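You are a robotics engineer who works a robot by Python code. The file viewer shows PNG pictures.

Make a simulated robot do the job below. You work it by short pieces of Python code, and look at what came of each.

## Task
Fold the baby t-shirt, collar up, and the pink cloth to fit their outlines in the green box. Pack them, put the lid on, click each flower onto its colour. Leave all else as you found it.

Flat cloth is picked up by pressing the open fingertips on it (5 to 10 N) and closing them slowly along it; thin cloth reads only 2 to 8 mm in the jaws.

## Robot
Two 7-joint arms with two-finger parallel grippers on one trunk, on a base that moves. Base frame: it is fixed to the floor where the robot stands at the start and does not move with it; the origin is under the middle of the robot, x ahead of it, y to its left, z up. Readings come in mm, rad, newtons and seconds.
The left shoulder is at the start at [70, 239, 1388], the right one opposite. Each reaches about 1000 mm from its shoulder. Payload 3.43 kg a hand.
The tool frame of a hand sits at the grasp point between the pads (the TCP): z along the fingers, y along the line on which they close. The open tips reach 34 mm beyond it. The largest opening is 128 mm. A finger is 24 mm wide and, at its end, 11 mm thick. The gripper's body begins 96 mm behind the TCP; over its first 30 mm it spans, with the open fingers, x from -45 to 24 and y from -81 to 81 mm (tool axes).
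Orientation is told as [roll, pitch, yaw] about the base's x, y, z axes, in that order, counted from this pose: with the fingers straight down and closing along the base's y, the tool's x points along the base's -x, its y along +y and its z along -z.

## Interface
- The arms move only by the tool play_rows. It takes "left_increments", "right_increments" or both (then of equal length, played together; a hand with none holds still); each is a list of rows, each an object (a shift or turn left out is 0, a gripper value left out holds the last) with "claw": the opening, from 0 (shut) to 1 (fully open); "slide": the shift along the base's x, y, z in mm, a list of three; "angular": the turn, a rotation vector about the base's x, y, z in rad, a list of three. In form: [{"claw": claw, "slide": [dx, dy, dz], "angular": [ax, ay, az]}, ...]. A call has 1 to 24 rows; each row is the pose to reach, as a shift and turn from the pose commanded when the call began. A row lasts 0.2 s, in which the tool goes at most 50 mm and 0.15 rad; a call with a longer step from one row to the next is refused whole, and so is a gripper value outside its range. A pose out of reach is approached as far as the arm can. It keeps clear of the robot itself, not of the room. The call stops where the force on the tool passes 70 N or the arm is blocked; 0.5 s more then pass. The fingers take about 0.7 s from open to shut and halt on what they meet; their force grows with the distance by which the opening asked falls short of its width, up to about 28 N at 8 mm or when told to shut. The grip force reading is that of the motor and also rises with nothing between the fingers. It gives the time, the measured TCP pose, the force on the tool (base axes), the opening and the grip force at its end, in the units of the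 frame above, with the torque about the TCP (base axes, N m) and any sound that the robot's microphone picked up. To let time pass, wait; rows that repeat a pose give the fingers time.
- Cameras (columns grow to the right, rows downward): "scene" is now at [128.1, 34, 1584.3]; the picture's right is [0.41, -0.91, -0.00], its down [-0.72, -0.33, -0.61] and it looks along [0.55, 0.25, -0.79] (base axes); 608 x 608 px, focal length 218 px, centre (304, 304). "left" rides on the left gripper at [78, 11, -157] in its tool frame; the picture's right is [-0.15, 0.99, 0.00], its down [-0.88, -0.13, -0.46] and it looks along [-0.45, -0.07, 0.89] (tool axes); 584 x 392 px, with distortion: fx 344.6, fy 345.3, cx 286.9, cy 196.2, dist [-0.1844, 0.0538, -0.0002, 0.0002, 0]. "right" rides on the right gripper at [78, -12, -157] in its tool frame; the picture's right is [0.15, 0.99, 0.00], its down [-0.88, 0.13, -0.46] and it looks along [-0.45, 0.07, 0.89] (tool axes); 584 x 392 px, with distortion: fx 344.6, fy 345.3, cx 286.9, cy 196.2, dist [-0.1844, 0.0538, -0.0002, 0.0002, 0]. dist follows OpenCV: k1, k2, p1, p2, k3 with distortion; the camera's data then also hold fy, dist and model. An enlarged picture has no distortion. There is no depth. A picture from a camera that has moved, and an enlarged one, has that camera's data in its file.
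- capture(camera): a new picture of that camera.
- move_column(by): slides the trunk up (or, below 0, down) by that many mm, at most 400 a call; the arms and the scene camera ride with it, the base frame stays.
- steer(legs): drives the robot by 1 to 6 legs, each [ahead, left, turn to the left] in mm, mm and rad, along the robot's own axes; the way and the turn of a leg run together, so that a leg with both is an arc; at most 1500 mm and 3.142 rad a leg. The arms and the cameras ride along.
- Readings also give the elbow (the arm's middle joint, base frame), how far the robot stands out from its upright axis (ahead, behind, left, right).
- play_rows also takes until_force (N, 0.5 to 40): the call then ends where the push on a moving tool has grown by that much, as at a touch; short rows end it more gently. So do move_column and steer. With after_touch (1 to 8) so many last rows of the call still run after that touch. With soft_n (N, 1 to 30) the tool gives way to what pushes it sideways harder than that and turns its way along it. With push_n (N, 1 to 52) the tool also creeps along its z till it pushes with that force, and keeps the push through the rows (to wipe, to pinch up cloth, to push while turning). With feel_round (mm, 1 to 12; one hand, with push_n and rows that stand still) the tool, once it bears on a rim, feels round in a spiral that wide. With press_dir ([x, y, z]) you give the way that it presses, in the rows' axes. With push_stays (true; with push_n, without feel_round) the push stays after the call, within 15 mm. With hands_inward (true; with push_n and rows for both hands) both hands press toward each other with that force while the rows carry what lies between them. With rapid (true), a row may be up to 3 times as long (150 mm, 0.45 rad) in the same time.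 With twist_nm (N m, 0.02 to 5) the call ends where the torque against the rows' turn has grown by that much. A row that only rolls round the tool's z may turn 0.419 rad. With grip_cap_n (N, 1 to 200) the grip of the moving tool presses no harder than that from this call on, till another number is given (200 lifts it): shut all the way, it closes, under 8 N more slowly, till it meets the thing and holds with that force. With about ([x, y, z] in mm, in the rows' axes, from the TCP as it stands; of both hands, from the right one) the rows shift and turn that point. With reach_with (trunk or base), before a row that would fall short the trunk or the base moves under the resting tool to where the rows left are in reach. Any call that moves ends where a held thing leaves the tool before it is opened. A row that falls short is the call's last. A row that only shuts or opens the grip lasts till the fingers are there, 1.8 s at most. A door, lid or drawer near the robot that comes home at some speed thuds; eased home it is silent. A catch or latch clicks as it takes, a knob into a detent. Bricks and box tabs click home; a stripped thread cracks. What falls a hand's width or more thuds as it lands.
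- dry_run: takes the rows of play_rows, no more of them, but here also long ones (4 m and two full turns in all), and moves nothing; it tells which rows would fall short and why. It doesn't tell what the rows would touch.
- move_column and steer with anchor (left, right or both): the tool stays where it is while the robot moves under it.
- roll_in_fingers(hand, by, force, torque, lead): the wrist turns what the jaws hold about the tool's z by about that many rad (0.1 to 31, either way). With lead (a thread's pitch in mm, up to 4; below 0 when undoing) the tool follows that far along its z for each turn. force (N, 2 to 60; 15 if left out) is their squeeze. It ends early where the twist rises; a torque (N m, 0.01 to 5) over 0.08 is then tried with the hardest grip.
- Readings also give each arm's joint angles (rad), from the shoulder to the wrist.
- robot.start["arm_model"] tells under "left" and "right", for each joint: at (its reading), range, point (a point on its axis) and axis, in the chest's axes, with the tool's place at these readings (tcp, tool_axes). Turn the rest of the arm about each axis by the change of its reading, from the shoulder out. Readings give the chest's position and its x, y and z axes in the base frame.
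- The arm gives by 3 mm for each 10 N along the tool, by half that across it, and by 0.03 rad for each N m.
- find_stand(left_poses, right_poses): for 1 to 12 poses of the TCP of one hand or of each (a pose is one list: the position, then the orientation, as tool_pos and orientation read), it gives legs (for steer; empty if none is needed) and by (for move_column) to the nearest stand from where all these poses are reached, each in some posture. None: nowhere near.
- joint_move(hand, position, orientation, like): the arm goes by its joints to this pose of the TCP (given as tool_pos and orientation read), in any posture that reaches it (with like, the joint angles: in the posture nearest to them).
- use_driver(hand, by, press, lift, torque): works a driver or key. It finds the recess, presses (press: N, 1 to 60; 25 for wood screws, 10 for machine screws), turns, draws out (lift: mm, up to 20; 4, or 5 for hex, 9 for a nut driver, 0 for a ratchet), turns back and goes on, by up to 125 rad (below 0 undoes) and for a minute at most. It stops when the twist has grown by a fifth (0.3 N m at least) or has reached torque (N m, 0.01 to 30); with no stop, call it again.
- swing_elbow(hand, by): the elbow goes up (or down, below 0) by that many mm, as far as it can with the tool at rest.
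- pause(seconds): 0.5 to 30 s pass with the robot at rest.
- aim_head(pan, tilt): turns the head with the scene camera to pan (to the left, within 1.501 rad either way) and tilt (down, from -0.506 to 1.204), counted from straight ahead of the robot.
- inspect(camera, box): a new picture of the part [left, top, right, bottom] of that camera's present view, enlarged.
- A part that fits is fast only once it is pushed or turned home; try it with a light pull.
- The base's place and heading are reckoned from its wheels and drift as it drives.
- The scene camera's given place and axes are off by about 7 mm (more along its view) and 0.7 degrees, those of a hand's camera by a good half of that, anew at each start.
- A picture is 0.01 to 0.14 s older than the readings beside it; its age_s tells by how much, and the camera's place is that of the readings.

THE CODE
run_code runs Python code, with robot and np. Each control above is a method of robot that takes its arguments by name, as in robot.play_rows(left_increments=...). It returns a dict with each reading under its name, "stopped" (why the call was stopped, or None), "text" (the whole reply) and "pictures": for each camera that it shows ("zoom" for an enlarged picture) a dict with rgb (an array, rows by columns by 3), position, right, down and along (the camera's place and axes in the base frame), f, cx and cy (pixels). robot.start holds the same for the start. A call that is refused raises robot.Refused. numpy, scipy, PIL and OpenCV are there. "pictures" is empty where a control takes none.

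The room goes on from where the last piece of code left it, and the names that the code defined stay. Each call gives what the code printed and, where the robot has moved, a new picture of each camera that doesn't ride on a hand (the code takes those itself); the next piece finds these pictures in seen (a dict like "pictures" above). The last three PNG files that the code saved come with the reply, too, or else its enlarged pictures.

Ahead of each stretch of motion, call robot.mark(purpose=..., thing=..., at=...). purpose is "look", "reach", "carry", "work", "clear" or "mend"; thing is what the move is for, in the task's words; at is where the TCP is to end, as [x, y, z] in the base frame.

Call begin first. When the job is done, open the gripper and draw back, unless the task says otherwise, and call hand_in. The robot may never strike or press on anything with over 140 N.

Request:
begin()

```text
The code runs in /workdir/runs/start0.
time: 0.0
left_tool_pos: [500.9, 373.2, 964.7]
left_orientation: [0.0, 0.003, 0.0]
left_ft_force: [0.0, 0.0, 0.0]
left_torque: [0.0, 0.0, 0.0]
left_finger_gap: 128.1
left_gripper_force: 0.2
left_joint angles: [0.386, 0.789, -0.412, 1.967, 0.922, -1.904, 0.599]
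left_elbow: [215.0, 534.0, 1111.0]
right_tool_pos: [571.4, -188.8, 944.6]
right_orientation: [0.0, 0.002, 0.0]
right_ft_force: [0.0, 0.0, 0.0]
right_torque: [0.0, 0.0, 0.0]
right_finger_gap: 128.1
right_gripper_force: 0.0
right_joint angles: [0.819, 0.576, -1.031, 1.766, -2.164, 1.737, -2.176]
right_elbow: [355.0, -450.0, 1145.0]
trunk travel left (down, up): [-868.0, 72.0]
robot x, y, heading: [-1.4, 1.0, 0.004]
stands out: [630.0, 300.0, 620.0, 530.0]
chest position: [4.9, 0.8, 1387.9]
chest axes: [[1.0, 0.0, -0.0035], [0.0, 1.0, -0.0006], [0.0035, 0.0006, 1.0]]
head pan, tilt: [0.428, 0.915]
at 0 s; pictures: scene
```

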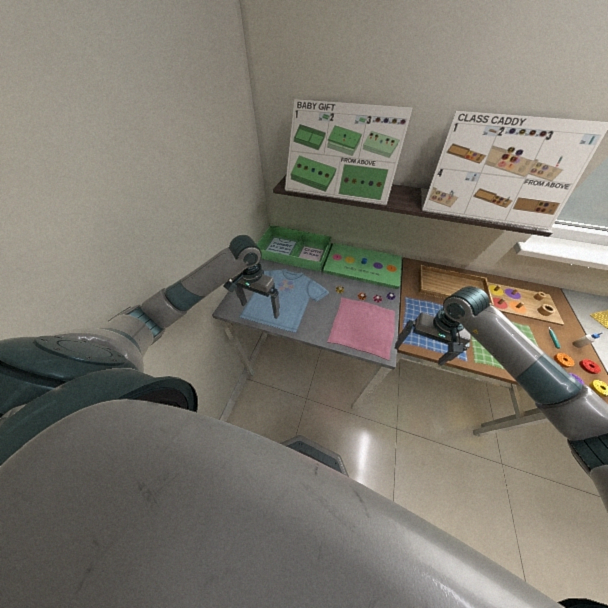

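```python
import json
from PIL import Image
print(robot.start.keys())
print({k:v for k,v in robot.start['pictures']['scene'].items() if k!='rgb'})
print(json.dumps(robot.start['arm_model']))
r=robot.inspect(camera='scene',box=[280,90,420,230])
Image.fromarray(r['pictures']['zoom']['rgb']).save('z1.png')
print(r['text'])
r=robot.inspect(camera='scene',box=[250,200,410,330])
Image.fromarray(r['pictures']['zoom']['rgb']).save('z2.png')
r=robot.inspect(camera='scene',box=[205,215,415,385])
Image.fromarray(r['pictures']['zoom']['rgb']).save('z3.png')
```

```text
dict_keys(['stopped', 'text', 'time', 'left_tool_pos', 'left_orientation', 'left_ft_force', 'left_torque', 'left_finger_gap', 'left_gripper_force', 'left_joint angles', 'left_elbow', 'right_tool_pos', 'right_orientation', 'right_ft_force', 'right_torque', 'right_finger_gap', 'right_gripper_force', 'right_joint angles', 'right_elbow', 'trunk travel left (down, up)', 'robot x, y, heading', 'stands out', 'chest position', 'chest axes', 'head pan, tilt', 'pictures', 'arm_model'])
{'position': array([ 128.1,   34. , 1584.3]), 'right': array([ 4.150e-01, -9.098e-01, -9.000e-04]), 'down': array([-0.7229, -0.3291, -0.6076]), 'along': array([ 0.5525,  0.2528, -0.7943]), 'f': 218.0, 'cx': 304.0, 'cy': 304.0, 'age_s': 0.026}
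{"left": {"at": [0.38642, 0.78906, -0.41155, 1.96681, 0.92153, -1.90468, 0.59952], "range": [[-1.15192, 2.96706], [-0.40143, 2.56563], [-2.56563, 2.56563], [0.03491, 2.51327], [-2.86234, 2.86234], [-2.00713, 2.00713], [-3.00197, 3.00197]], "point": [[65.1, 162.5, 0.7], [65.1, 238.6, 0.7], [99.5, 329.9, -83.0], [211.0, 533.6, -275.5], [315.0, 493.9, -258.4], [493.1, 371.7, -182.9], [493.3, 371.8, -237.9]], "axis": [[0.0, -1.0, -0.0006], [0.9249, -0.0002, 0.3801], [-0.2678, -0.71, 0.6512], [-0.1228, -0.6453, -0.754], [-0.7783, 0.534, -0.3302], [-0.5647, -0.8253, -0.0036], [-0.0042, -0.0015, 1.0]], "slides": [false, false, false, false, false, false, false], "tcp": [494.1, 372.1, -418.8], "tool_axes": [[-1.0, 0.0006, -0.0042], [0.0006, 1.0, 0.0015], [0.0042, 0.0015, -1.0]]}, "right": {"at": [0.81908, 0.57683, -1.03097, 1.76662, -2.16491, 1.7366, -2.17573], "range": [[-1.15192, 2.96706], [-0.40143, 2.56563], [-2.56563, 2.56563], [0.03491, 2.51327], [-2.86234, 2.86234], [-2.00713, 2.00713], [-3.00197, 3.00197]], "point": [[65.1, -164.1, 0.5], [65.1, -240.2, 0.5], [144.1, -310.3, -72.9], [350.9, -450.3, -242.1], [435.3, -375.8, -241.8], [563.4, -190.1, -203.2], [563.7, -190.0, -258.2]], "axis": [[0.0, -1.0, -0.0006], [-0.6803, 0.0004, -0.7329], [0.6143, -0.545, -0.5706], [0.3782, -0.4313, 0.8191], [0.5598, 0.8113, 0.1687], [-0.8226, 0.5685, -0.0043], [0.0056, 0.0006, -1.0]], "slides": [false, false, false, false, false, false, false], "tcp": [564.7, -189.9, -439.2], "tool_axes": [[-1.0, -0.0002, -0.0056], [-0.0002, 1.0, 0.0006], [0.0056, 0.0006, -1.0]]}}
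4.34 times; it has an f, cx and cy of its own
at 0 s; pictures: z1.png, z2.png, z3.png
```

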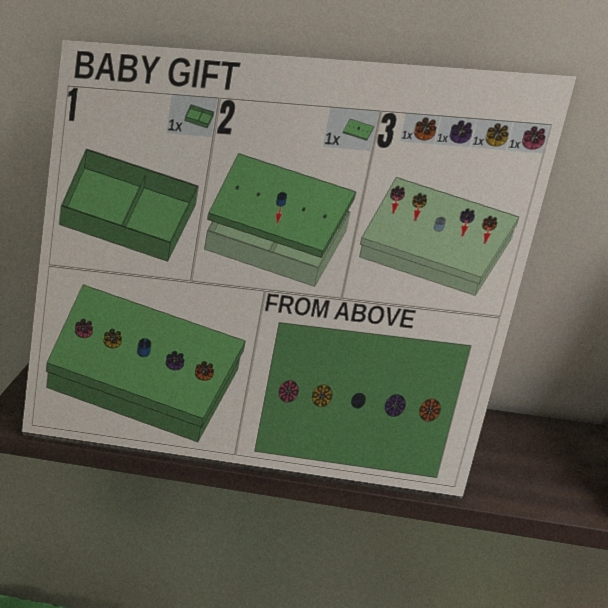

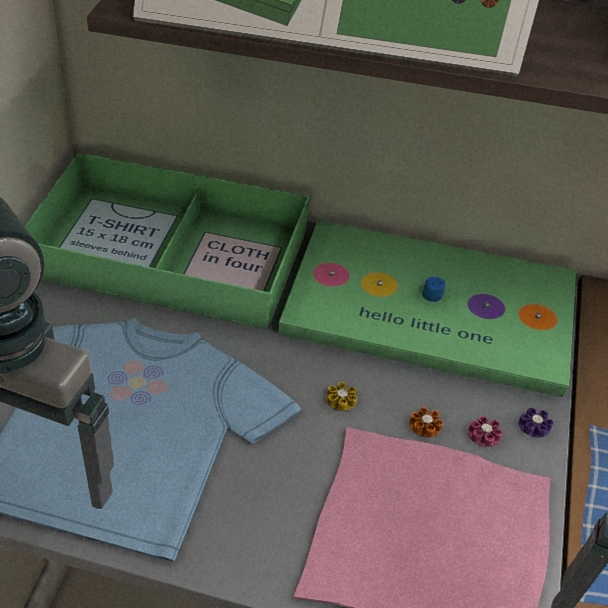

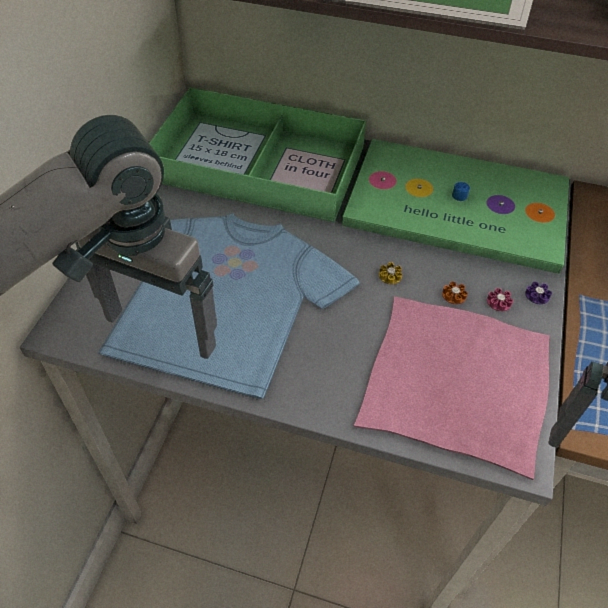

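```python
import cv2, pickle
P={}
for c in ['left','right','scene']:
    r=robot.capture(camera=c)
    P[c]=r['pictures'][c]
    print(c,{k:v for k,v in P[c].items() if k!='rgb'})
r=robot.inspect(camera='scene',box=[255,215,335,275])
Image.fromarray(r['pictures']['zoom']['rgb']).save('z1.png')
print({k:v for k,v in r['pictures']['zoom'].items() if k!='rgb'}, r['pictures']['zoom']['rgb'].shape)
Image.fromarray(P['left']['rgb']).resize((1168,784),Image.LANCZOS).save('l.png')
Image.fromarray(P['right']['rgb']).resize((1168,784),Image.LANCZOS).save('r.png')
```

```text
left {'position': array([ 423.8,  385.1, 1122. ]), 'right': array([ 0.1476,  0.989 , -0.002 ]), 'down': array([ 0.8817, -0.1307,  0.4534]), 'along': array([ 0.4482, -0.0687, -0.8913]), 'f': 344.6, 'cx': 286.9, 'cy': 196.2, 'fy': 345.3, 'dist': array([-0.1844,  0.0538, -0.0002,  0.0002,  0.    ]), 'model': 'radial', 'age_s': 0.04}
right {'position': array([ 493.5, -200.2, 1101.1]), 'right': array([-0.1461,  0.9893, -0.0021]), 'down': array([0.8814, 0.1312, 0.454 ]), 'along': array([ 0.4494,  0.0644, -0.891 ]), 'f': 344.6, 'cx': 286.9, 'cy': 196.2, 'fy': 345.3, 'dist': array([-0.1844,  0.0538, -0.0002,  0.0002,  0.    ]), 'model': 'radial', 'age_s': 0.053}
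scene {'position': array([ 128.1,   34. , 1584.3]), 'right': array([ 4.150e-01, -9.098e-01, -9.000e-04]), 'down': array([-0.7229, -0.3291, -0.6076]), 'along': array([ 0.5525,  0.2528, -0.7943]), 'f': 218.0, 'cx': 304.0, 'cy': 304.0, 'age_s': 0.026}
{'position': array([ 128.1,   34. , 1584.3]), 'right': array([ 4.150e-01, -9.098e-01, -9.000e-04]), 'down': array([-0.7229, -0.3291, -0.6076]), 'along': array([ 0.5525,  0.2528, -0.7943]), 'f': 1656.5, 'cx': 372.4, 'cy': 752.4, 'age_s': 0.026} (608, 608, 3)
at 0 s; pictures: z1.png, l.png, r.png
```

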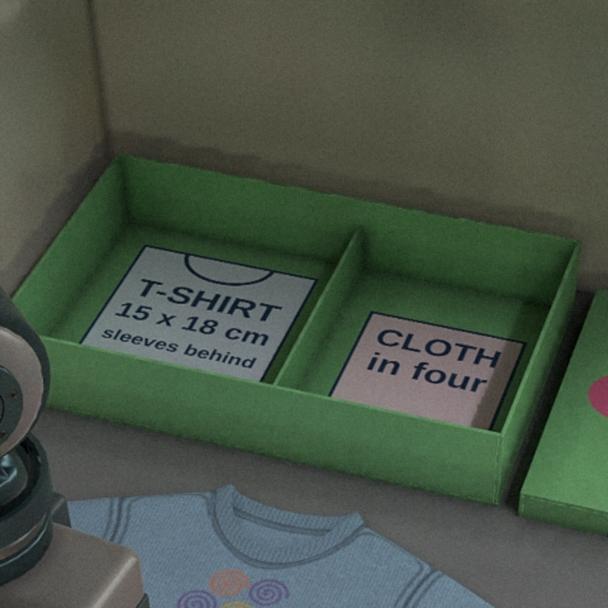

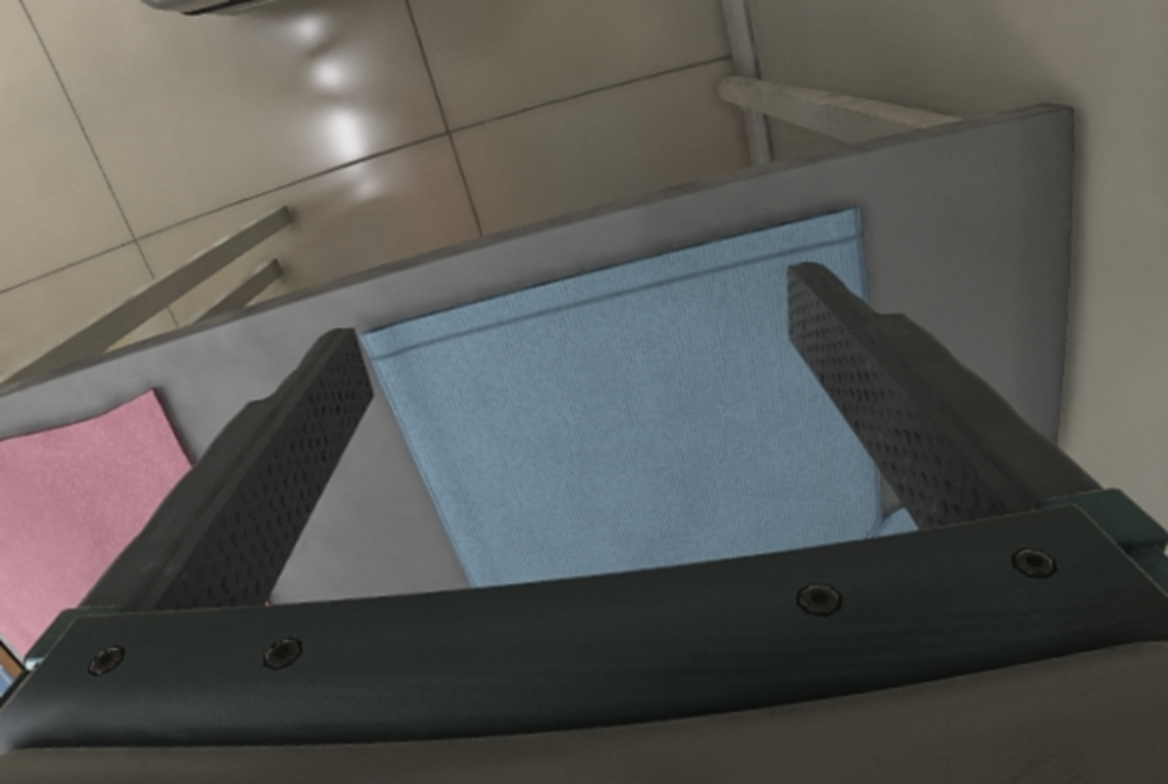

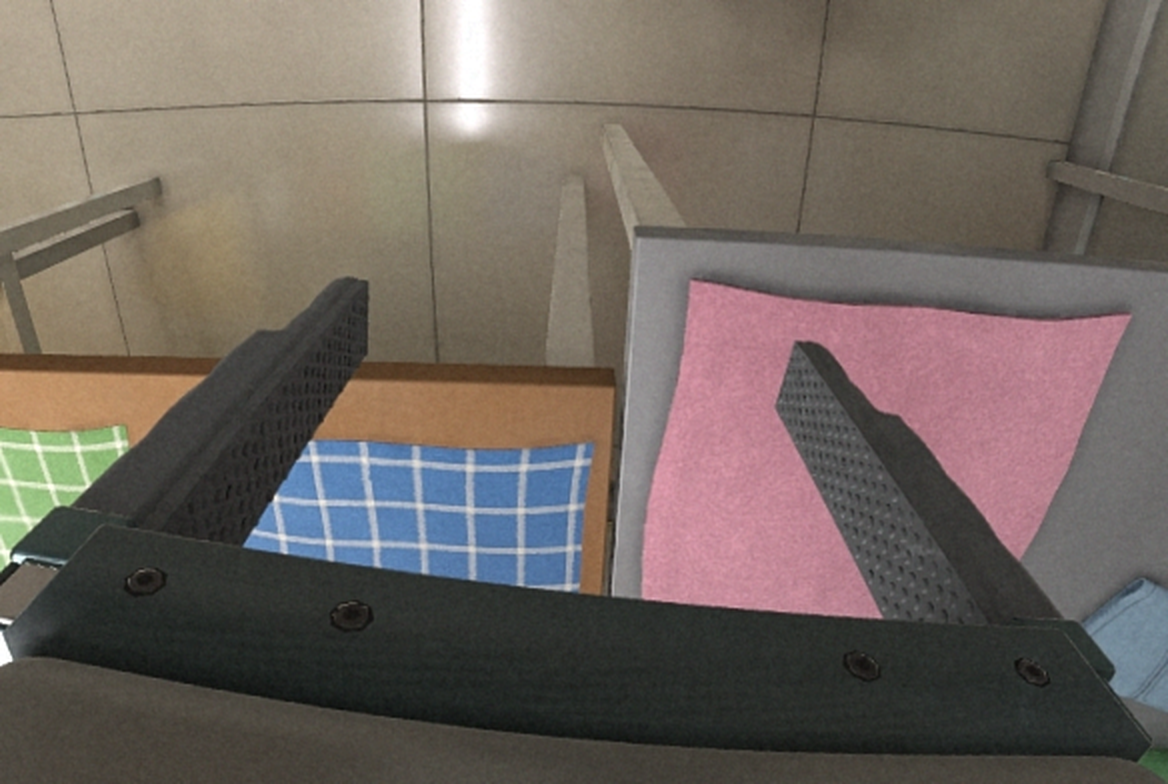

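```python
def ray(p,u,v):
    if 'dist' in p and p.get('dist') is not None:
        K=np.array([[p['f'],0,p['cx']],[0,p['fy'],p['cy']],[0,0,1]])
        xy=cv2.undistortPointsIter(np.array([[[u,v]]],float),K,np.array(p['dist']),None,None,(3,100,1e-10))[0,0]
    else:
        xy=((u-p['cx'])/p['f'],(v-p['cy'])/p.get('fy',p['f']))
    d=p['along']+xy[0]*p['right']+xy[1]*p['down']
    return np.array(p['position'],float),d/np.linalg.norm(d)
def onz(p,u,v,z):
    o,d=ray(p,u,v); return o+d*(z-o[2])/d[2]
def tri(*obs):
    A=np.zeros((3,3));b=np.zeros(3);R=[]
    for p,u,v in obs:
        o,d=ray(p,u,v);M=np.eye(3)-np.outer(d,d);A+=M;b+=M@o;R.append((o,M))
    x=np.linalg.solve(A,b)
    return x,[round(float(np.linalg.norm(M@(x-o))),1) for o,M in R]
def proj(p,X):
    X=np.asarray(X,float)-p['position']
    z=X@p['along'];x=X@p['right']/z;y=X@p['down']/z
    bad=z<=0
    if 'dist' in p and p.get('dist') is not None:
        k1,k2,p1,p2,k3=p['dist'];r2=x*x+y*y
        bad=bad|(r2>2.5)
        s=1+k1*r2+k2*r2*r2+k3*r2**3
        x,y=x*s+2*p1*x*y+p2*(r2+2*x*x),y*s+p1*(r2+2*y*y)+2*p2*x*y
    u=p['cx']+p['f']*x;v=p['cy']+p.get('fy',p['f'])*y
    return np.stack([np.where(bad,-1e4,u),np.where(bad,-1e4,v)],-1)
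def ortho(p,z,x0,x1,y0,y1,s=1.0,grid=50,name=None):
    # picture up = +x, picture left = +y
    xs=x1-np.arange(int((x1-x0)*s))/s; ys=y1-np.arange(int((y1-y0)*s))/s
    X,Y=np.meshgrid(xs,ys,indexing='ij')
    uv=proj(p,np.stack([X,Y,np.full_like(X,z)],-1)).astype(np.float32)
    im=cv2.remap(p['rgb'],uv[...,0]-0.5,uv[...,1]-0.5,cv2.INTER_CUBIC)
    raw=im.copy()
    if grid:
        ov=im.copy()
        for x in range(int(np.ceil(x0/grid))*grid,int(x1)+1,grid):
            r_=int(round((x1-x)*s));cv2.line(ov,(0,r_),(im.shape[1],r_),(255,255,255),1)
        for y in range(int(np.ceil(y0/grid))*grid,int(y1)+1,grid):
            c_=int(round((y1-y)*s));cv2.line(ov,(c_,0),(c_,im.shape[0]),(255,255,255),1)
        im=cv2.addWeighted(im,0.75,ov,0.25,0)
        for x in range(int(np.ceil(x0/grid))*grid,int(x1)+1,grid):
            cv2.putText(im,str(x),(2,int(round((x1-x)*s))-2),0,0.4,(255,255,0),1)
        for y in range(int(np.ceil(y0/grid))*grid,int(y1)+1,grid):
            cv2.putText(im,str(y),(int(round((y1-y)*s))+2,12),0,0.4,(255,255,0),1)
    if name: Image.fromarray(im).save(name)
    return im,raw
Z3=robot.inspect(camera='scene',box=[205,215,415,385])['pictures']['zoom']
print(Z3['f'],Z3['cx'],Z3['cy'])
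print('pink NL',tri((P['left'],153/2,389/2),(P['right'],1131/2,315/2)))
print('pink NL',tri((P['left'],153/2,389/2),(P['right'],1131/2,315/2),(Z3,355,427)))
print('pink NR',tri((P['right'],692/2,280/2),(Z3,533,476)))
print('shirt NR',tri((P['left'],361/2,332/2),(Z3,264,396)))
print('shirt NL',tri((P['left'],858/2,207/2),(Z3,100,355)))
print('table NL',tri((P['left'],1073/2,110/2),(Z3,21,347)))
print('table NR',tri((P['right'],636/2,237/2),(Z3,552,493)))
```

```text
631.0 286.6 315.6
pink NL (array([557.70994121, 114.73023449, 786.19998337]), [3.2, 3.2])
pink NL (array([554.28196597, 117.19470225, 783.62635974]), [3.2, 7.1, 8.3])
pink NR (array([ 589.58495274, -126.27555536,  762.56990425]), [2.0, 2.0])
shirt NR (array([536.02741147, 255.1918114 , 791.3912791 ]), [2.4, 2.4])
shirt NL (array([516.19477204, 531.86496727, 752.11092233]), [4.9, 4.9])
table NL (array([479.65735482, 669.448887  , 736.00333628]), [1.7, 1.7])
table NR (array([ 575.30335363, -156.66161335,  758.64584233]), [0.8, 0.8])
at 0 s; pictures: 009_zoom.png
```

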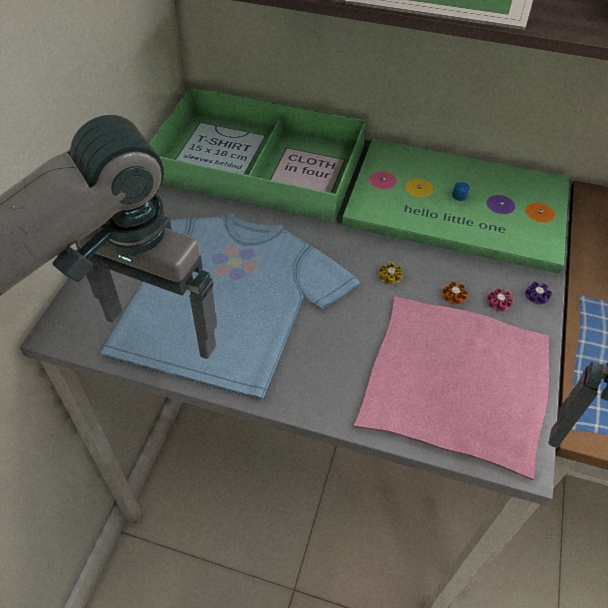

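```python
ZT=783
ortho(Z3,ZT,450,1200,-220,720,s=1.2,name='o1.png')
ortho(P['left'],ZT,450,900,-220,720,s=1.2,name='o2.png')
ortho(P['right'],ZT,450,900,-220,720,s=1.2,name='o3.png');
```

```text
at 0 s; pictures: o1.png, o2.png, o3.png
```

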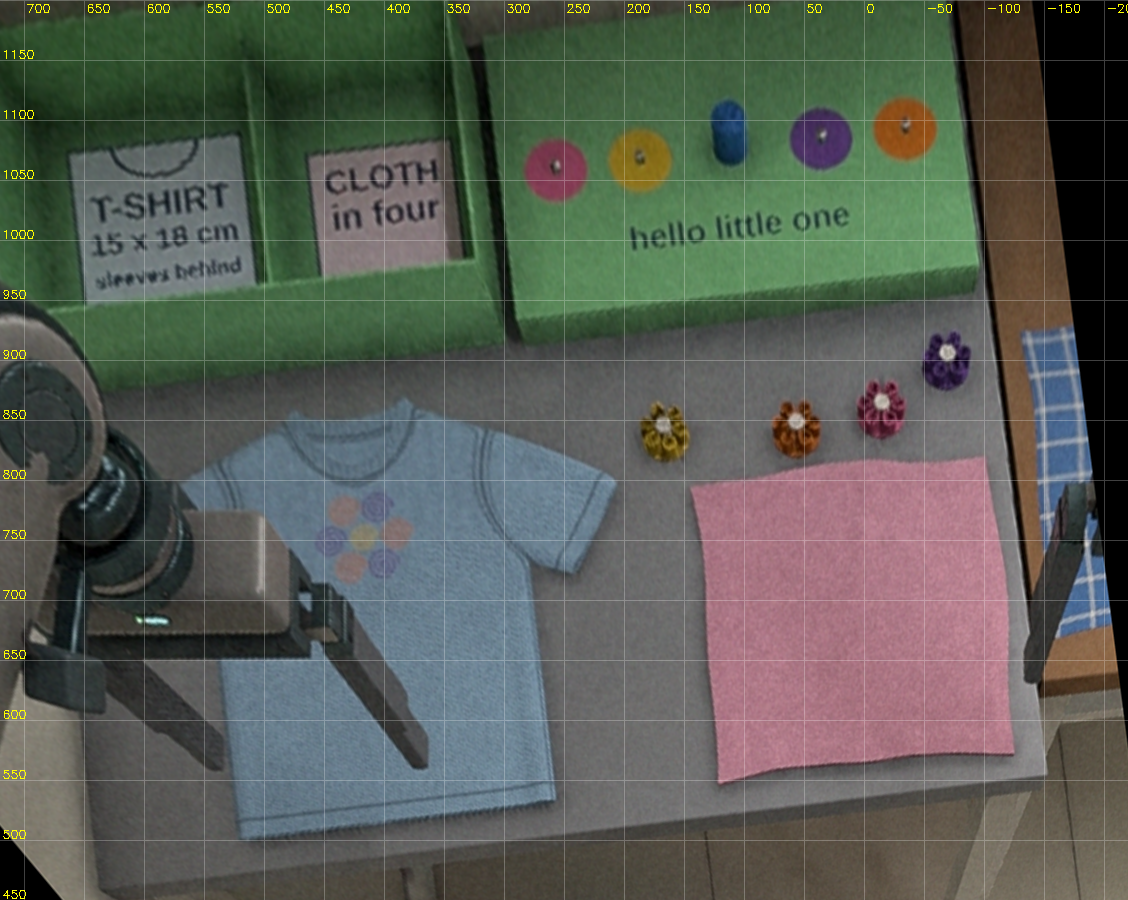

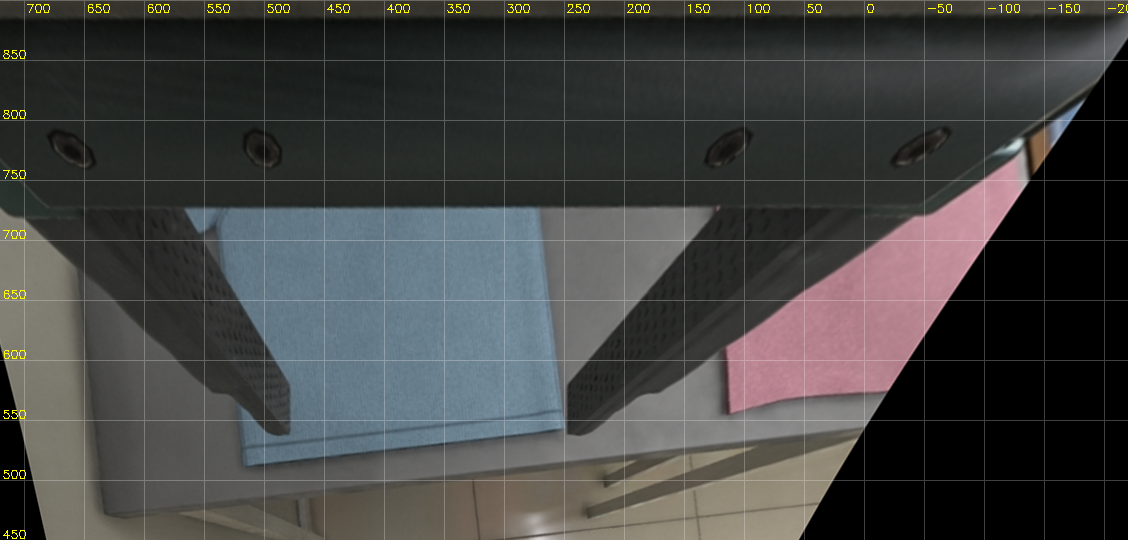

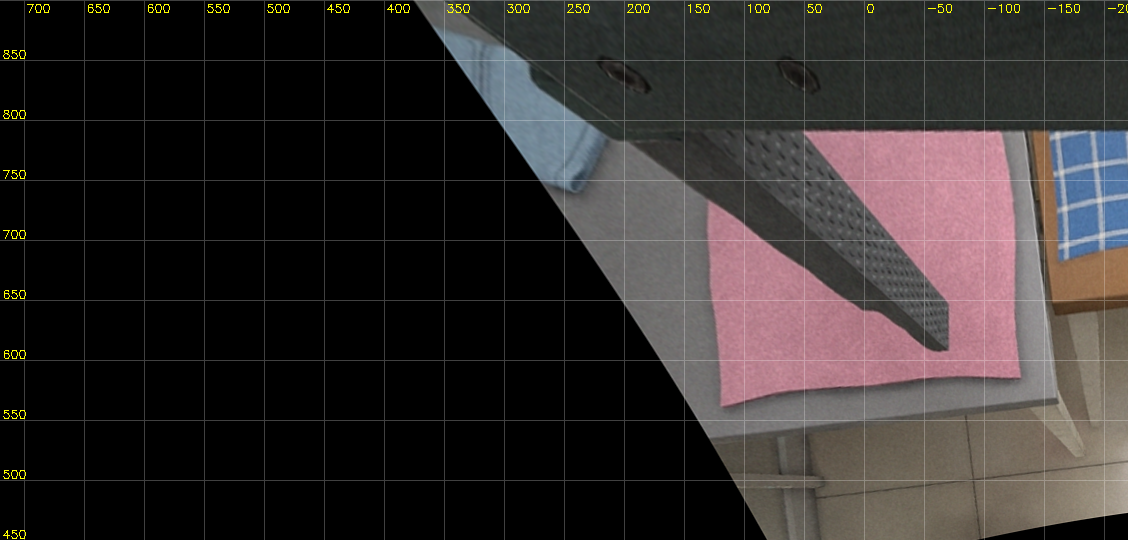

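```python
def zoom(cam,box,name=None,gain=1.0):
    p=robot.inspect(camera=cam,box=[float(b) for b in box])['pictures']['zoom']
    if name: Image.fromarray(np.clip(p['rgb'].astype(float)*gain,0,255).astype(np.uint8)).save(name)
    return p
Za=zoom('scene',[265,260,335,330],'z1.png',1.5)
Zb=zoom('scene',[350,270,405,325],'z2.png',1.5)
Zc=zoom('scene',[320,225,405,310],'z3.png',1.5)
```

```text
at 0 s; pictures: z1.png, z2.png, z3.png
```

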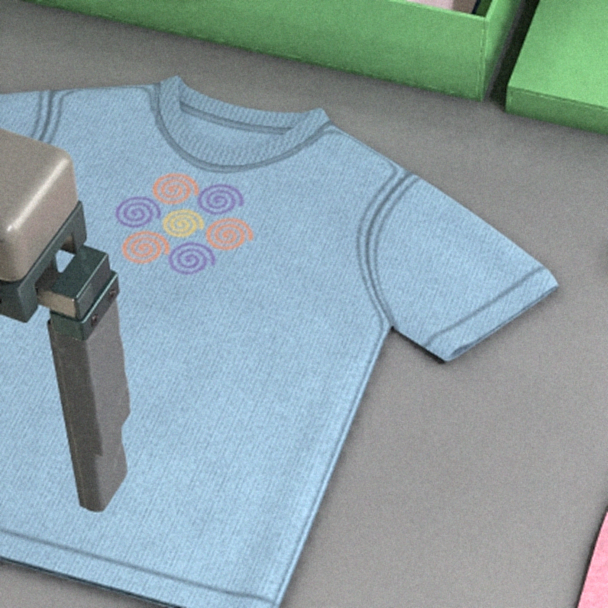

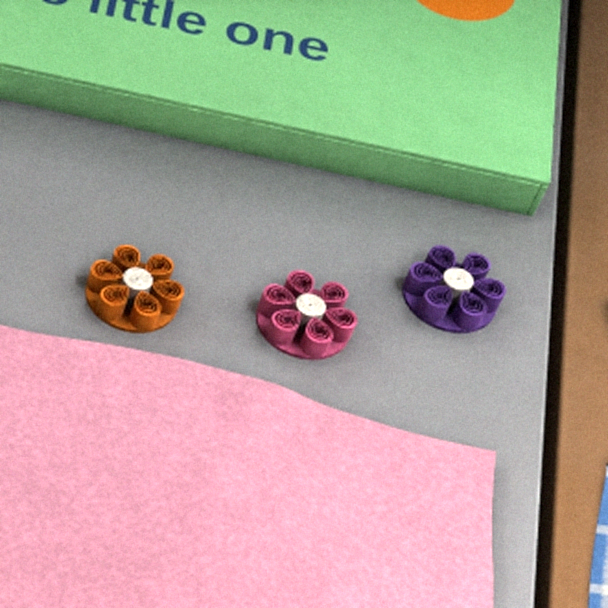

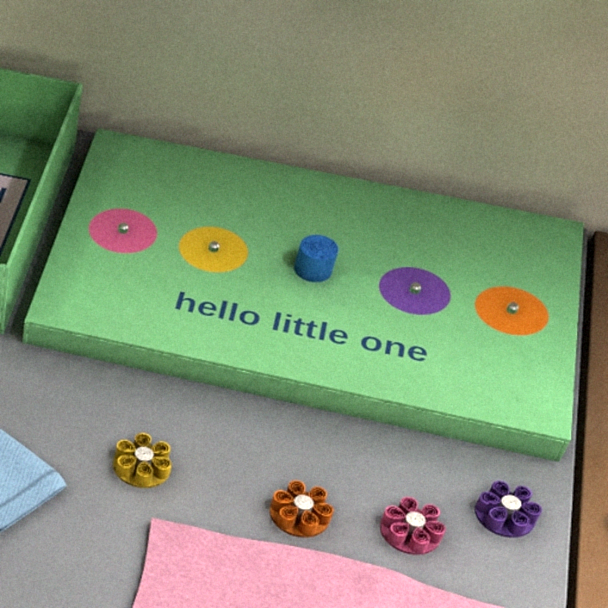

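```python
Zd=zoom('scene',[355,105,415,165],'z1.png',1.6)
Ze=zoom('scene',[285,140,345,200],'z2.png',1.6)
Zf=zoom('scene',[150,160,450,460],'z3.png',1.4)
```

```text
at 0 s; pictures: z1.png, z2.png, z3.png
```

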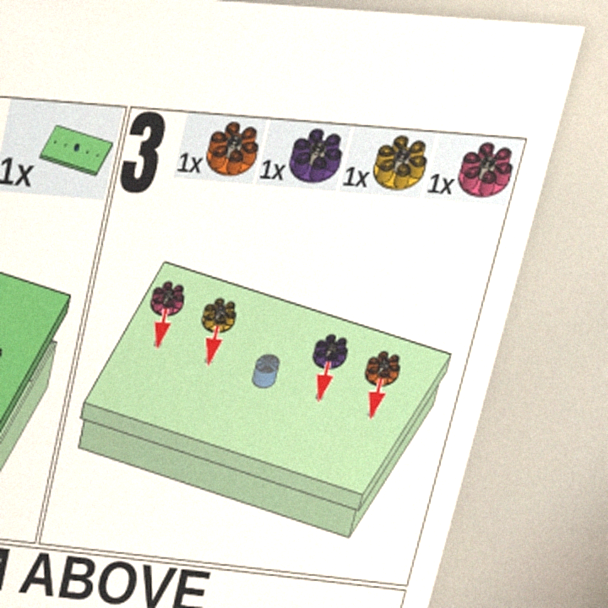

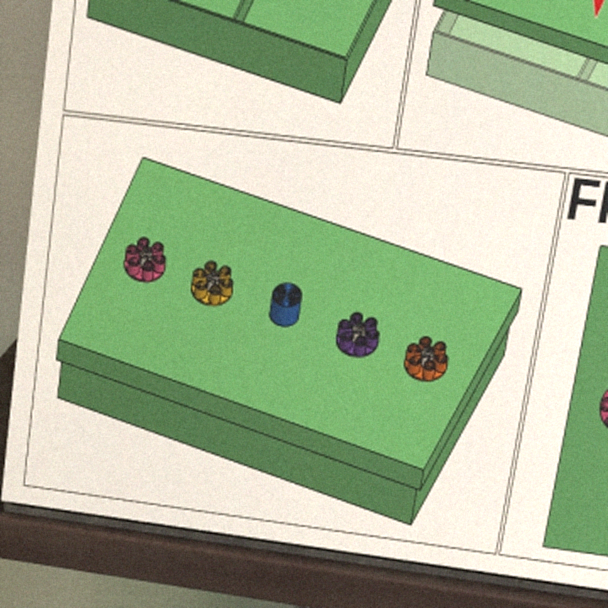

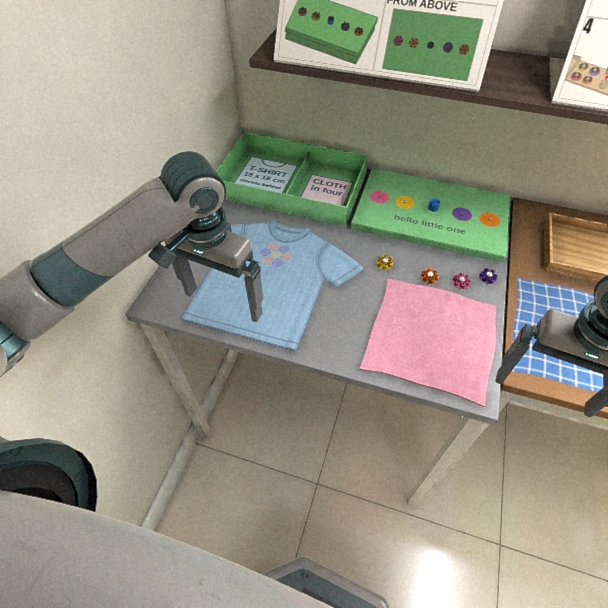

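```python
np.set_printoptions(precision=1,suppress=True)
print('baseboard L',onz(P['left'],724/2,2/2,0),onz(P['left'],751/2,160/2,0))
print('baseboard R',onz(P['right'],1103/2,2/2,0),onz(P['right'],1046/2,245/2,0))
print('baseboard S',onz(Zf,153,531,0),onz(Zf,238,355,0))
print('table corners',onz(Zf,127,317,ZT),onz(Zf,499,417,ZT),onz(Zf,511,198,ZT))
Zg=zoom('scene',[240,160,320,240],'z1.png',1.8)
Zh=zoom('scene',[380,170,470,260],'z2.png',1.8)
ortho(Zf,0,100,1300,-300,900,s=0.8,grid=100,name='o1.png');
```

```text
baseboard L [373.8 617.6   0. ] [616.9 641.4   0. ]
baseboard R [249.2 599.3   0. ] [638.2 660.8   0. ]
baseboard S [144.4 601.5   0. ] [810.4 678.3   0. ]
table corners [454.3 629.  783. ] [ 561.7 -152.8  783. ] [1202.9  -70.7  783. ]
at 0 s; pictures: z1.png, z2.png, o1.png
```

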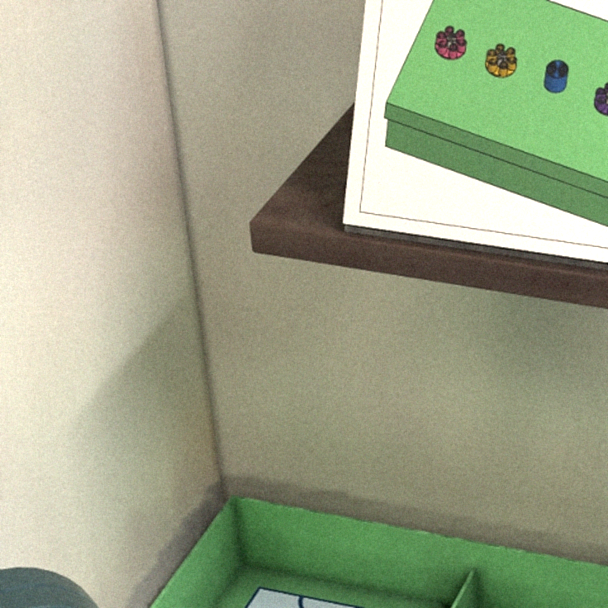

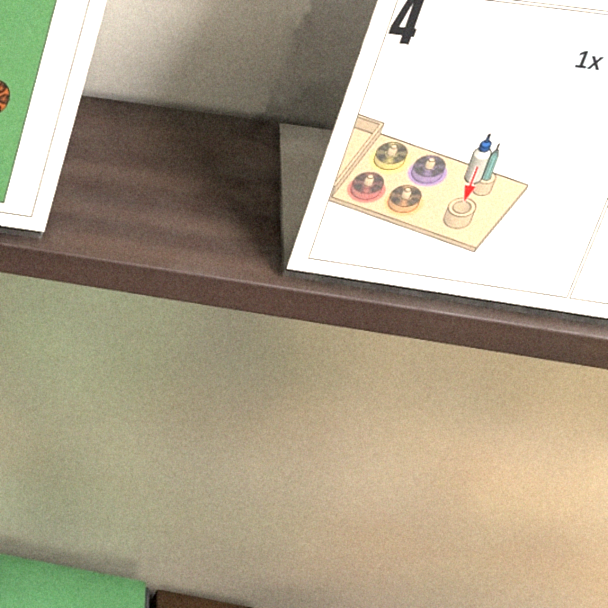

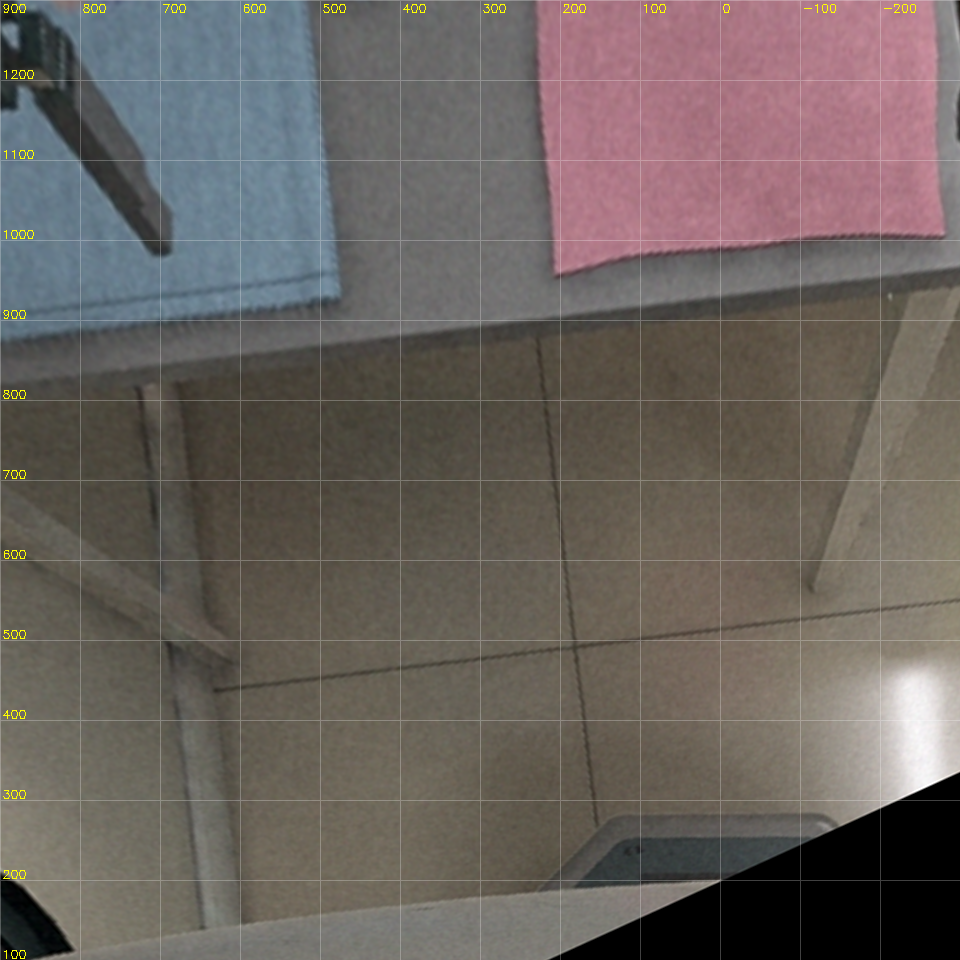

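```python
TH=0.118
U=np.array([np.cos(TH),np.sin(TH),0]);V=np.array([-np.sin(TH),np.cos(TH),0]);W=np.array([0,0,1.])
def uv(X): X=np.asarray(X,float);return np.stack([X@U,X@V,X[...,2]],-1)
def xy(u,v,z): return u*U+v*V+z*W
def onu(p,a,b,u):
    o,d=ray(p,a,b);return o+d*(u-o@U)/(d@U)
for uw in [1195,1215,1240]:
    b=onu(Zh,85,96,uw);f=onz(Zh,150,266,b[2]);fb=onu(Zh,147,294,f@U)
    l=onz(Zg,251,223,b[2])
    print(uw,'back',uv(b),'front',uv(f),'front bottom',uv(fb),'left end',uv(l), 'corner',uv(onu(Zg,190,240,uw)),uv(onu(Zg,222,480,uw)))
print(robot.dry_run(left_increments=[{'slide':[200,-250,-140]}],right_increments=[{'slide':[150,100,-120]}]))
print(robot.find_stand(left_poses=[[590,300,815,0,0,0.12]],right_poses=[[850,340,815,0,0,0.12]]))
```

```text
1195 back [1195.   -46.2 1146. ] front [ 993.4  -95.4 1146. ] front bottom [ 993.4  -99.3 1129.9] left end [ 993.1  432.9 1146. ] corner [1195.   578.5 1024.8] [1195.   580.1  837.6]
1215 back [1215.   -47.4 1137.7] front [1009.6  -97.5 1137.7] front bottom [1009.6 -101.5 1121.4] left end [1009.3  440.7 1137.7] corner [1215.   589.1 1014.3] [1215.   590.6  823.6]
1240 back [1240.   -48.9 1127.4] front [1029.8 -100.2 1127.4] front bottom [1029.8 -104.2 1110.7] left end [1029.5  450.5 1127.4] corner [1240.   602.2 1001.2] [1240.   603.8  806. ]
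{'stopped': None, 'text': 'every row is in reach', 'every row is in reach': '', 'pictures': {}}
{'stopped': None, 'text': 'legs: [[375.0, 225.0, 0.0]]\nby: -100.0', 'legs': [[375.0, 225.0, 0.0]], 'by': -100.0, 'pictures': {}}
at 0 s; pictures: scene
```

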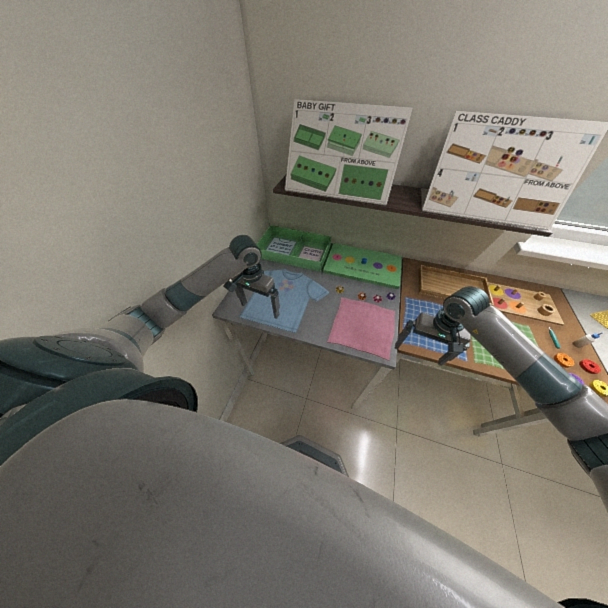

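```python
from scipy.spatial.transform import Rotation as Rot
from scipy.optimize import least_squares
AM=robot.start['arm_model']
R0=np.diag([-1.,1,-1])
def ori2R(o): return Rot.from_euler('xyz',o).as_matrix()@R0
def R2ori(R): return Rot.from_matrix(R@R0.T).as_euler('xyz')
def fk(h,q):
    m=AM[h];R=np.eye(3);t=np.zeros(3);pts=[];axs=[]
    for i in range(7):
        p=np.array(m['point'][i]);a=np.array(m['axis'][i]);a=a/np.linalg.norm(a)
        pts.append(R@p+t);axs.append(R@a)
        Ri=Rot.from_rotvec(a*(q[i]-m['at'][i])).as_matrix()
        t=t+R@(p-Ri@p);R=R@Ri
    return R@np.array(m['tcp'])+t,R@np.array(m['tool_axes']).T,np.array(pts),np.array(axs)
def track(h,q,chest,pos,Rt,n=60,bias=0.0):
    # least-change IK; chest=(c,Rc)
    c,Rc=chest;pt=Rc.T@(np.array(pos)-c);Rg=Rc.T@Rt;q=np.array(q,float)
    rg=np.array(AM[h]['range'])
    for it in range(n):
        p,R,pts,axs=fk(h,q)
        e=np.r_[(pt-p)/300,Rot.from_matrix(Rg@R.T).as_rotvec()]
        if np.linalg.norm(e)<1e-4:break
        if np.linalg.norm(e)>0.15:e*=0.15/np.linalg.norm(e)
        J=np.vstack([np.cross(axs,p-pts).T/300,axs.T])
        q=np.clip(q+J.T@np.linalg.solve(J@J.T+1e-3*np.eye(6),e),rg[:,0],rg[:,1])
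    p,R,pts,axs=fk(h,q)
    return q,np.linalg.norm(pt-p),np.linalg.norm(Rot.from_matrix(Rg@R.T).as_rotvec()),pts@Rc.T+c
def mkchest(u,v,hd,z): return xy(u,v,z),Rot.from_euler('z',TH+hd).as_matrix()
def Rtab(yaw=0,tu=0,tv=0):
    # yaw about vertical (from table axes); then lean: wrist moves toward -u by tu (fingers point +u), fingers point +v by tv
    return Rot.from_rotvec(-V*tu).as_matrix()@Rot.from_rotvec(U*tv).as_matrix()@ori2R([0,0,TH+yaw])
np.set_printoptions(precision=2,suppress=True,linewidth=170)
print(Rtab(0,0.5,0)[:,2],Rtab(0,0,0.5)[:,2])
qs={h:np.array(AM[h]['at']) for h in AM}
seqL=[('pink',690,28,817,-1.57,0,0),('pinkup',740,28,950,-1.57,0,0),('pinkend',615,28,817,-1.57,0.6,0),
 ('shfar',875,255,817,0,0,0),('shfarup',875,290,970,0,0,0),('shfarend',875,140,817,0,0,0.5),('sh2',875,290,817,0,0,-0.4),
 ('third',720,215,817,-1.57,0,0),('box',1130,465,980,-1.57,0.8,0),('boxend',975,465,820,-1.57,0.3,0),
 ('lid',1075,-10,830,0,0.78,0),('lid2',1075,385,900,0,0.78,0),('fl',1075,530,880,0.0,0.78,0.3)]
seqR=[('pink',690,-177,817,1.57,0,0),('pinkup',740,-177,950,1.57,0,0),('pinkend',615,-177,817,1.57,0.6,0),
 ('shnear',595,255,817,0,0,0),('shnearup',595,290,970,0,0,0),('shnearend',595,140,817,0,0,0.5),('sh2',595,290,817,0,0,-0.4),
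 ('third',720,160,817,1.57,0,0),('boxc',1130,280,930,1.57,0.8,0),('boxend',1000,280,820,1.57,0.3,0),
 ('lid',1075,-10,830,0,0.78,0),('lid2',1075,385,900,0,0.78,0),('fl',1075,240,880,0.0,0.78,0.3)]
for st in [(230,-40,0,1340),(240,-30,0.15,1340)]:
    ch=mkchest(*st);print(st)
    for h,seq in [('left',seqL),('right',seqR)]:
        q=qs[h].copy()
        for s in seq:
            q,e1,e2,pts=track(h,q,ch,xy(*s[1:4]),Rtab(*s[4:]))
            print(h,s[0].ljust(10),round(e1),round(e2,2),q,'elb',uv(pts[3]).round(),'wr',uv(pts[5]).round())
```

```text
[ 0.48  0.06 -0.88] [-0.06  0.48 -0.88]
(230, -40, 0, 1340)
left pink       0 0.0 [ 0.61  0.38 -1.13  1.85  0.73 -1.76 -0.39] elb [ 543.  330. 1015.] wr [ 690.   28. 1053.]
left pinkup     0 0.0 [ 0.8   0.34 -1.    1.91  0.93 -1.99 -0.35] elb [ 606.  315. 1068.] wr [ 740.   28. 1186.]
left pinkend    0 0.0 [ 0.43  0.47 -1.48  2.2  -0.12 -1.71 -0.1 ] elb [465. 365. 983.] wr [ 482.   28. 1012.]
left shfar      0 0.0 [ 0.64  0.44 -0.59  1.31  0.67 -1.68  0.39] elb [ 555.  364. 1041.] wr [ 875.  255. 1053.]
left shfarup    0 0.0 [ 0.77  0.54 -0.5   1.52  0.8  -1.99  0.44] elb [ 578.  404. 1091.] wr [ 875.  290. 1206.]
left shfarend   0 0.0 [ 0.78  0.15 -0.95  1.13  0.31 -1.89  0.67] elb [ 611.  236. 1051.] wr [ 875.   27. 1024.]
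left sh2        0 0.0 [ 0.61  0.52 -0.42  1.14  1.05 -1.56  0.12] elb [ 538.  400. 1049.] wr [ 875.  382. 1034.]
left third      0 0.0 [ 0.5   0.7  -0.88  1.87  0.82 -1.65 -0.71] elb [ 481.  454. 1049.] wr [ 720.  215. 1053.]
left box        0 0.0 [ 1.03  0.57 -0.67  0.68  0.94 -0.76 -1.7 ] elb [ 628.  412. 1172.] wr [ 961.  465. 1144.]
left boxend     0 0.0 [ 0.84  0.64 -0.76  0.82  0.95 -1.1  -1.57] elb [ 577.  437. 1121.] wr [ 905.  465. 1045.]
left lid        0 0.0 [ 0.74 -0.14 -0.49  0.78 -0.19 -0.82  0.61] elb [ 603.  125. 1051.] wr [909. -10. 998.]
left lid2       0 0.0 [ 0.7   0.45 -0.32  1.04  0.53 -0.89  0.03] elb [ 571.  377. 1064.] wr [ 909.  385. 1068.]
left fl         0 0.0 [ 0.79  0.49 -0.32  0.73  0.28 -0.71  0.11] elb [ 590.  390. 1094.] wr [ 917.  460. 1040.]
right pink       0 0.01 [ 1.47  0.41 -2.32  1.92 -2.01  0.88 -3.  ] elb [ 693. -430. 1278.] wr [ 690. -177. 1053.]
right pinkup     0 0.19 [ 1.87  0.32 -2.49  1.97 -1.59  0.72 -3.  ] elb [ 697. -396. 1440.] wr [ 740. -177. 1186.]
right pinkend    10 0.08 [ 1.29  0.23 -2.57  2.27 -2.86  1.56 -2.14] elb [ 693. -362. 1200.] wr [ 484. -170. 1016.]
right shnear     5 0.01 [ 0.88 -0.4  -1.67  1.16 -2.22  1.5  -1.51] elb [ 589.  -83. 1097.] wr [ 598.  252. 1051.]
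right shnearup   66 0.09 [ 1.1  -0.4  -1.53  1.28 -2.04  1.7  -1.41] elb [ 637.  -83. 1170.] wr [ 639.  255. 1184.]
right shnearend  0 0.0 [ 0.8   0.15 -1.62  1.79 -2.4   1.09 -1.47] elb [ 601. -311. 1041.] wr [ 595.   27. 1024.]
right sh2        263 0.34 [ 0.85 -0.4  -1.72  0.64 -2.2   1.77 -1.66] elb [ 579.  -83. 1085.] wr [711. 189. 933.]
right third      0 0.16 [ 1.31 -0.29 -2.12  1.17 -1.62  1.04 -3.  ] elb [ 680. -129. 1224.] wr [ 720.  160. 1053.]
right boxc       342 0.71 [ 1.07 -0.4  -2.46  0.03 -1.68  0.78 -3.  ] elb [ 623.  -94. 1135.] wr [ 909.   26. 1000.]
right boxend     324 1.03 [ 1.01 -0.4  -2.23  0.03 -1.51  1.02 -3.  ] elb [ 611.  -89. 1120.] wr [886.  28. 963.]
right lid        1489 2.34 [-1.15 -0.4  -1.85  0.03 -1.2   2.01 -3.  ] elb [ -57.  -84. 1192.] wr [-345.   30. 1056.]
right lid2       1266 1.28 [-1.15 -0.4  -2.08  0.03 -2.35 -2.01  3.  ] elb [ -61.  -86. 1198.] wr [-347.   29. 1058.]
right fl         202 0.19 [ 1.07 -0.4   0.07  0.24 -0.54 -0.43  0.59] elb [ 659. -115. 1182.] wr [ 954.   13. 1078.]
(240, -30, 0.15, 1340)
left pink       0 0.0 [ 0.67  0.23 -1.23  1.76  0.72 -1.75 -0.44] elb [ 529.  323. 1016.] wr [ 690.   28. 1053.]
left pinkup     0 0.0 [ 0.85  0.17 -1.09  1.8   0.9  -1.97 -0.41] elb [ 591.  310. 1073.] wr [ 740.   28. 1186.]
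left pinkend    0 0.0 [ 0.51  0.36 -1.58  2.13 -0.08 -1.69 -0.13] elb [451. 363. 981.] wr [ 482.   28. 1012.]
left shfar      0 0.0 [ 0.73  0.26 -0.68  1.19  0.61 -1.67  0.34] elb [ 550.  350. 1045.] wr [ 875.  255. 1053.]
left shfarup    0 0.0 [ 0.85  0.34 -0.59  1.42  0.72 -1.99  0.39] elb [ 573.  391. 1093.] wr [ 875.  290. 1206.]
left shfarend   0 0.0 [ 0.83 -0.05 -1.02  0.96  0.26 -1.83  0.62] elb [ 599.  218. 1066.] wr [ 875.   27. 1024.]
left sh2        0 0.0 [ 0.72  0.34 -0.5   1.03  0.97 -1.57  0.07] elb [ 537.  387. 1052.] wr [ 875.  382. 1034.]
left third      0 0.0 [ 0.6   0.53 -0.99  1.79  0.79 -1.69 -0.76] elb [ 470.  443. 1037.] wr [ 720.  215. 1053.]
left box        0 0.0 [ 1.16  0.32 -0.74  0.43  0.98 -0.69 -1.83] elb [ 636.  387. 1198.] wr [ 961.  465. 1144.]
left boxend     0 0.0 [ 0.96  0.43 -0.86  0.67  0.93 -1.08 -1.63] elb [ 580.  422. 1129.] wr [ 905.  465. 1045.]
left lid        0 0.0 [ 0.87 -0.33 -0.6   0.45 -0.2  -0.66  0.69] elb [ 612.  111. 1104.] wr [909. -10. 998.]
left lid2       0 0.0 [ 0.81  0.29 -0.45  0.91  0.51 -0.84  0.01] elb [ 571.  371. 1078.] wr [ 909.  385. 1068.]
left fl         0 0.0 [ 0.93  0.31 -0.46  0.54  0.27 -0.63  0.1 ] elb [ 597.  382. 1119.] wr [ 917.  460. 1040.]
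right pink       0 0.0 [ 1.3   0.71 -2.12  2.05 -2.15  1.06 -3.  ] elb [ 701. -464. 1232.] wr [ 690. -177. 1053.]
right pinkup     0 0.04 [ 1.88  0.56 -2.52  2.13 -1.77  0.78 -3.  ] elb [ 732. -411. 1430.] wr [ 740. -177. 1186.]
right pinkend    15 0.13 [ 1.22  0.37 -2.57  2.35 -2.86  1.68 -2.06] elb [ 730. -337. 1177.] wr [ 487. -162. 1021.]
right shnear     0 0.0 [ 0.89 -0.24 -1.62  1.35 -2.24  1.54 -1.38] elb [ 634.  -80. 1082.] wr [ 595.  255. 1053.]
right shnearup   0 0.0 [ 1.06 -0.33 -1.45  1.45 -2.09  1.78 -1.3 ] elb [ 658.  -38. 1153.] wr [ 595.  290. 1206.]
right shnearend  0 0.0 [ 0.73  0.3  -1.55  1.93 -2.49  1.14 -1.38] elb [ 632. -309. 1029.] wr [ 595.   27. 1024.]
right sh2        150 0.2 [ 0.88 -0.4  -1.65  0.72 -2.19  1.77 -1.58] elb [ 602.  -19. 1097.] wr [683. 286. 975.]
right third      0 0.01 [ 1.23 -0.04 -1.93  1.38 -1.86  1.19 -3.  ] elb [ 727. -150. 1188.] wr [ 720.  160. 1053.]
right boxc       189 0.56 [ 1.16 -0.4  -2.45  0.12 -1.64  0.81 -3.  ] elb [ 654.  -22. 1165.] wr [ 911.  156. 1037.]
right boxend     171 0.83 [ 1.15 -0.31 -2.19  0.34 -1.5   1.   -2.91] elb [ 671.  -49. 1163.] wr [ 892.  151. 1002.]
right lid        0 0.0 [ 1.36  0.06 -2.38  0.97 -2.42  0.69 -1.2 ] elb [ 751. -200. 1229.] wr [909. -10. 998.]
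right lid2       288 0.23 [ 1.3  -0.29 -2.47  0.6  -1.83  0.89 -1.56] elb [ 698.  -59. 1208.] wr [ 878.  154. 1017.]
right fl         25 0.03 [ 1.24 -0.36 -2.57  0.31 -1.57  0.36 -1.85] elb [ 676.  -38. 1187.] wr [ 911.  152. 1034.]
at 0 s; pictures: none, as the robot has not moved
```

```python
S=robot.start
def pose(h,s=None):
    s=s or S
    return np.array(s[h+'_tool_pos'],float),ori2R(s[h+'_orientation'])
def fingerpts(h,s=None):
    s=s or S
    p,R=pose(h,s);g=s[h+'_finger_gap']/2;out=[]
    for sg in (1,-1):
        out.append(np.array([p+R@np.array([x,sg*y,z]) for z in (34,0) for x,y in [(12,g),(-12,g),(-12,g+11),(12,g+11)]]))
    return out
def drawf(p,hs,s=None,gain=1.5):
    im=np.clip(p['rgb'].astype(float)*gain,0,255).astype(np.uint8).copy()
    for h in hs:
        for f in fingerpts(h,s):
            q=((proj(p,f)-0.5)*16).astype(int)
            for a,b in [(0,1),(1,2),(2,3),(3,0),(0,4),(1,5),(2,6),(3,7)]:
                cv2.line(im,tuple(map(int,q[a])),tuple(map(int,q[b])),(255,0,0),1,cv2.LINE_AA,4)
    return im
def zoomat(cam,X,half,p0=None):
    p0=p0 or robot.capture(camera=cam)['pictures'][cam]
    c=proj(p0,np.array(X,float));H,Wd=p0['rgb'].shape[:2]
    hw=half*Wd/H
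    c=[min(max(c[0],hw),Wd-hw),min(max(c[1],half),H-half)]
    return zoom(cam,[c[0]-hw,c[1]-half,c[0]+hw,c[1]+half])
A1=zoomat('scene',pose('left')[0],35,P['scene']);A2=zoomat('scene',pose('right')[0],35,P['scene'])
Image.fromarray(np.hstack([drawf(A1,['left']),drawf(A2,['right'])])).save('z1.png')
B1=zoom('left',[150,90,450,240]);B2=zoom('right',[150,90,450,240])
print(B1['rgb'].shape)
Image.fromarray(np.vstack([drawf(B1,['left'],gain=1.8),drawf(B2,['right'])])).resize((876,1176)).save('z2.png')
```

```text
(391, 584, 3)
at 0 s; pictures: z1.png, z2.png
```

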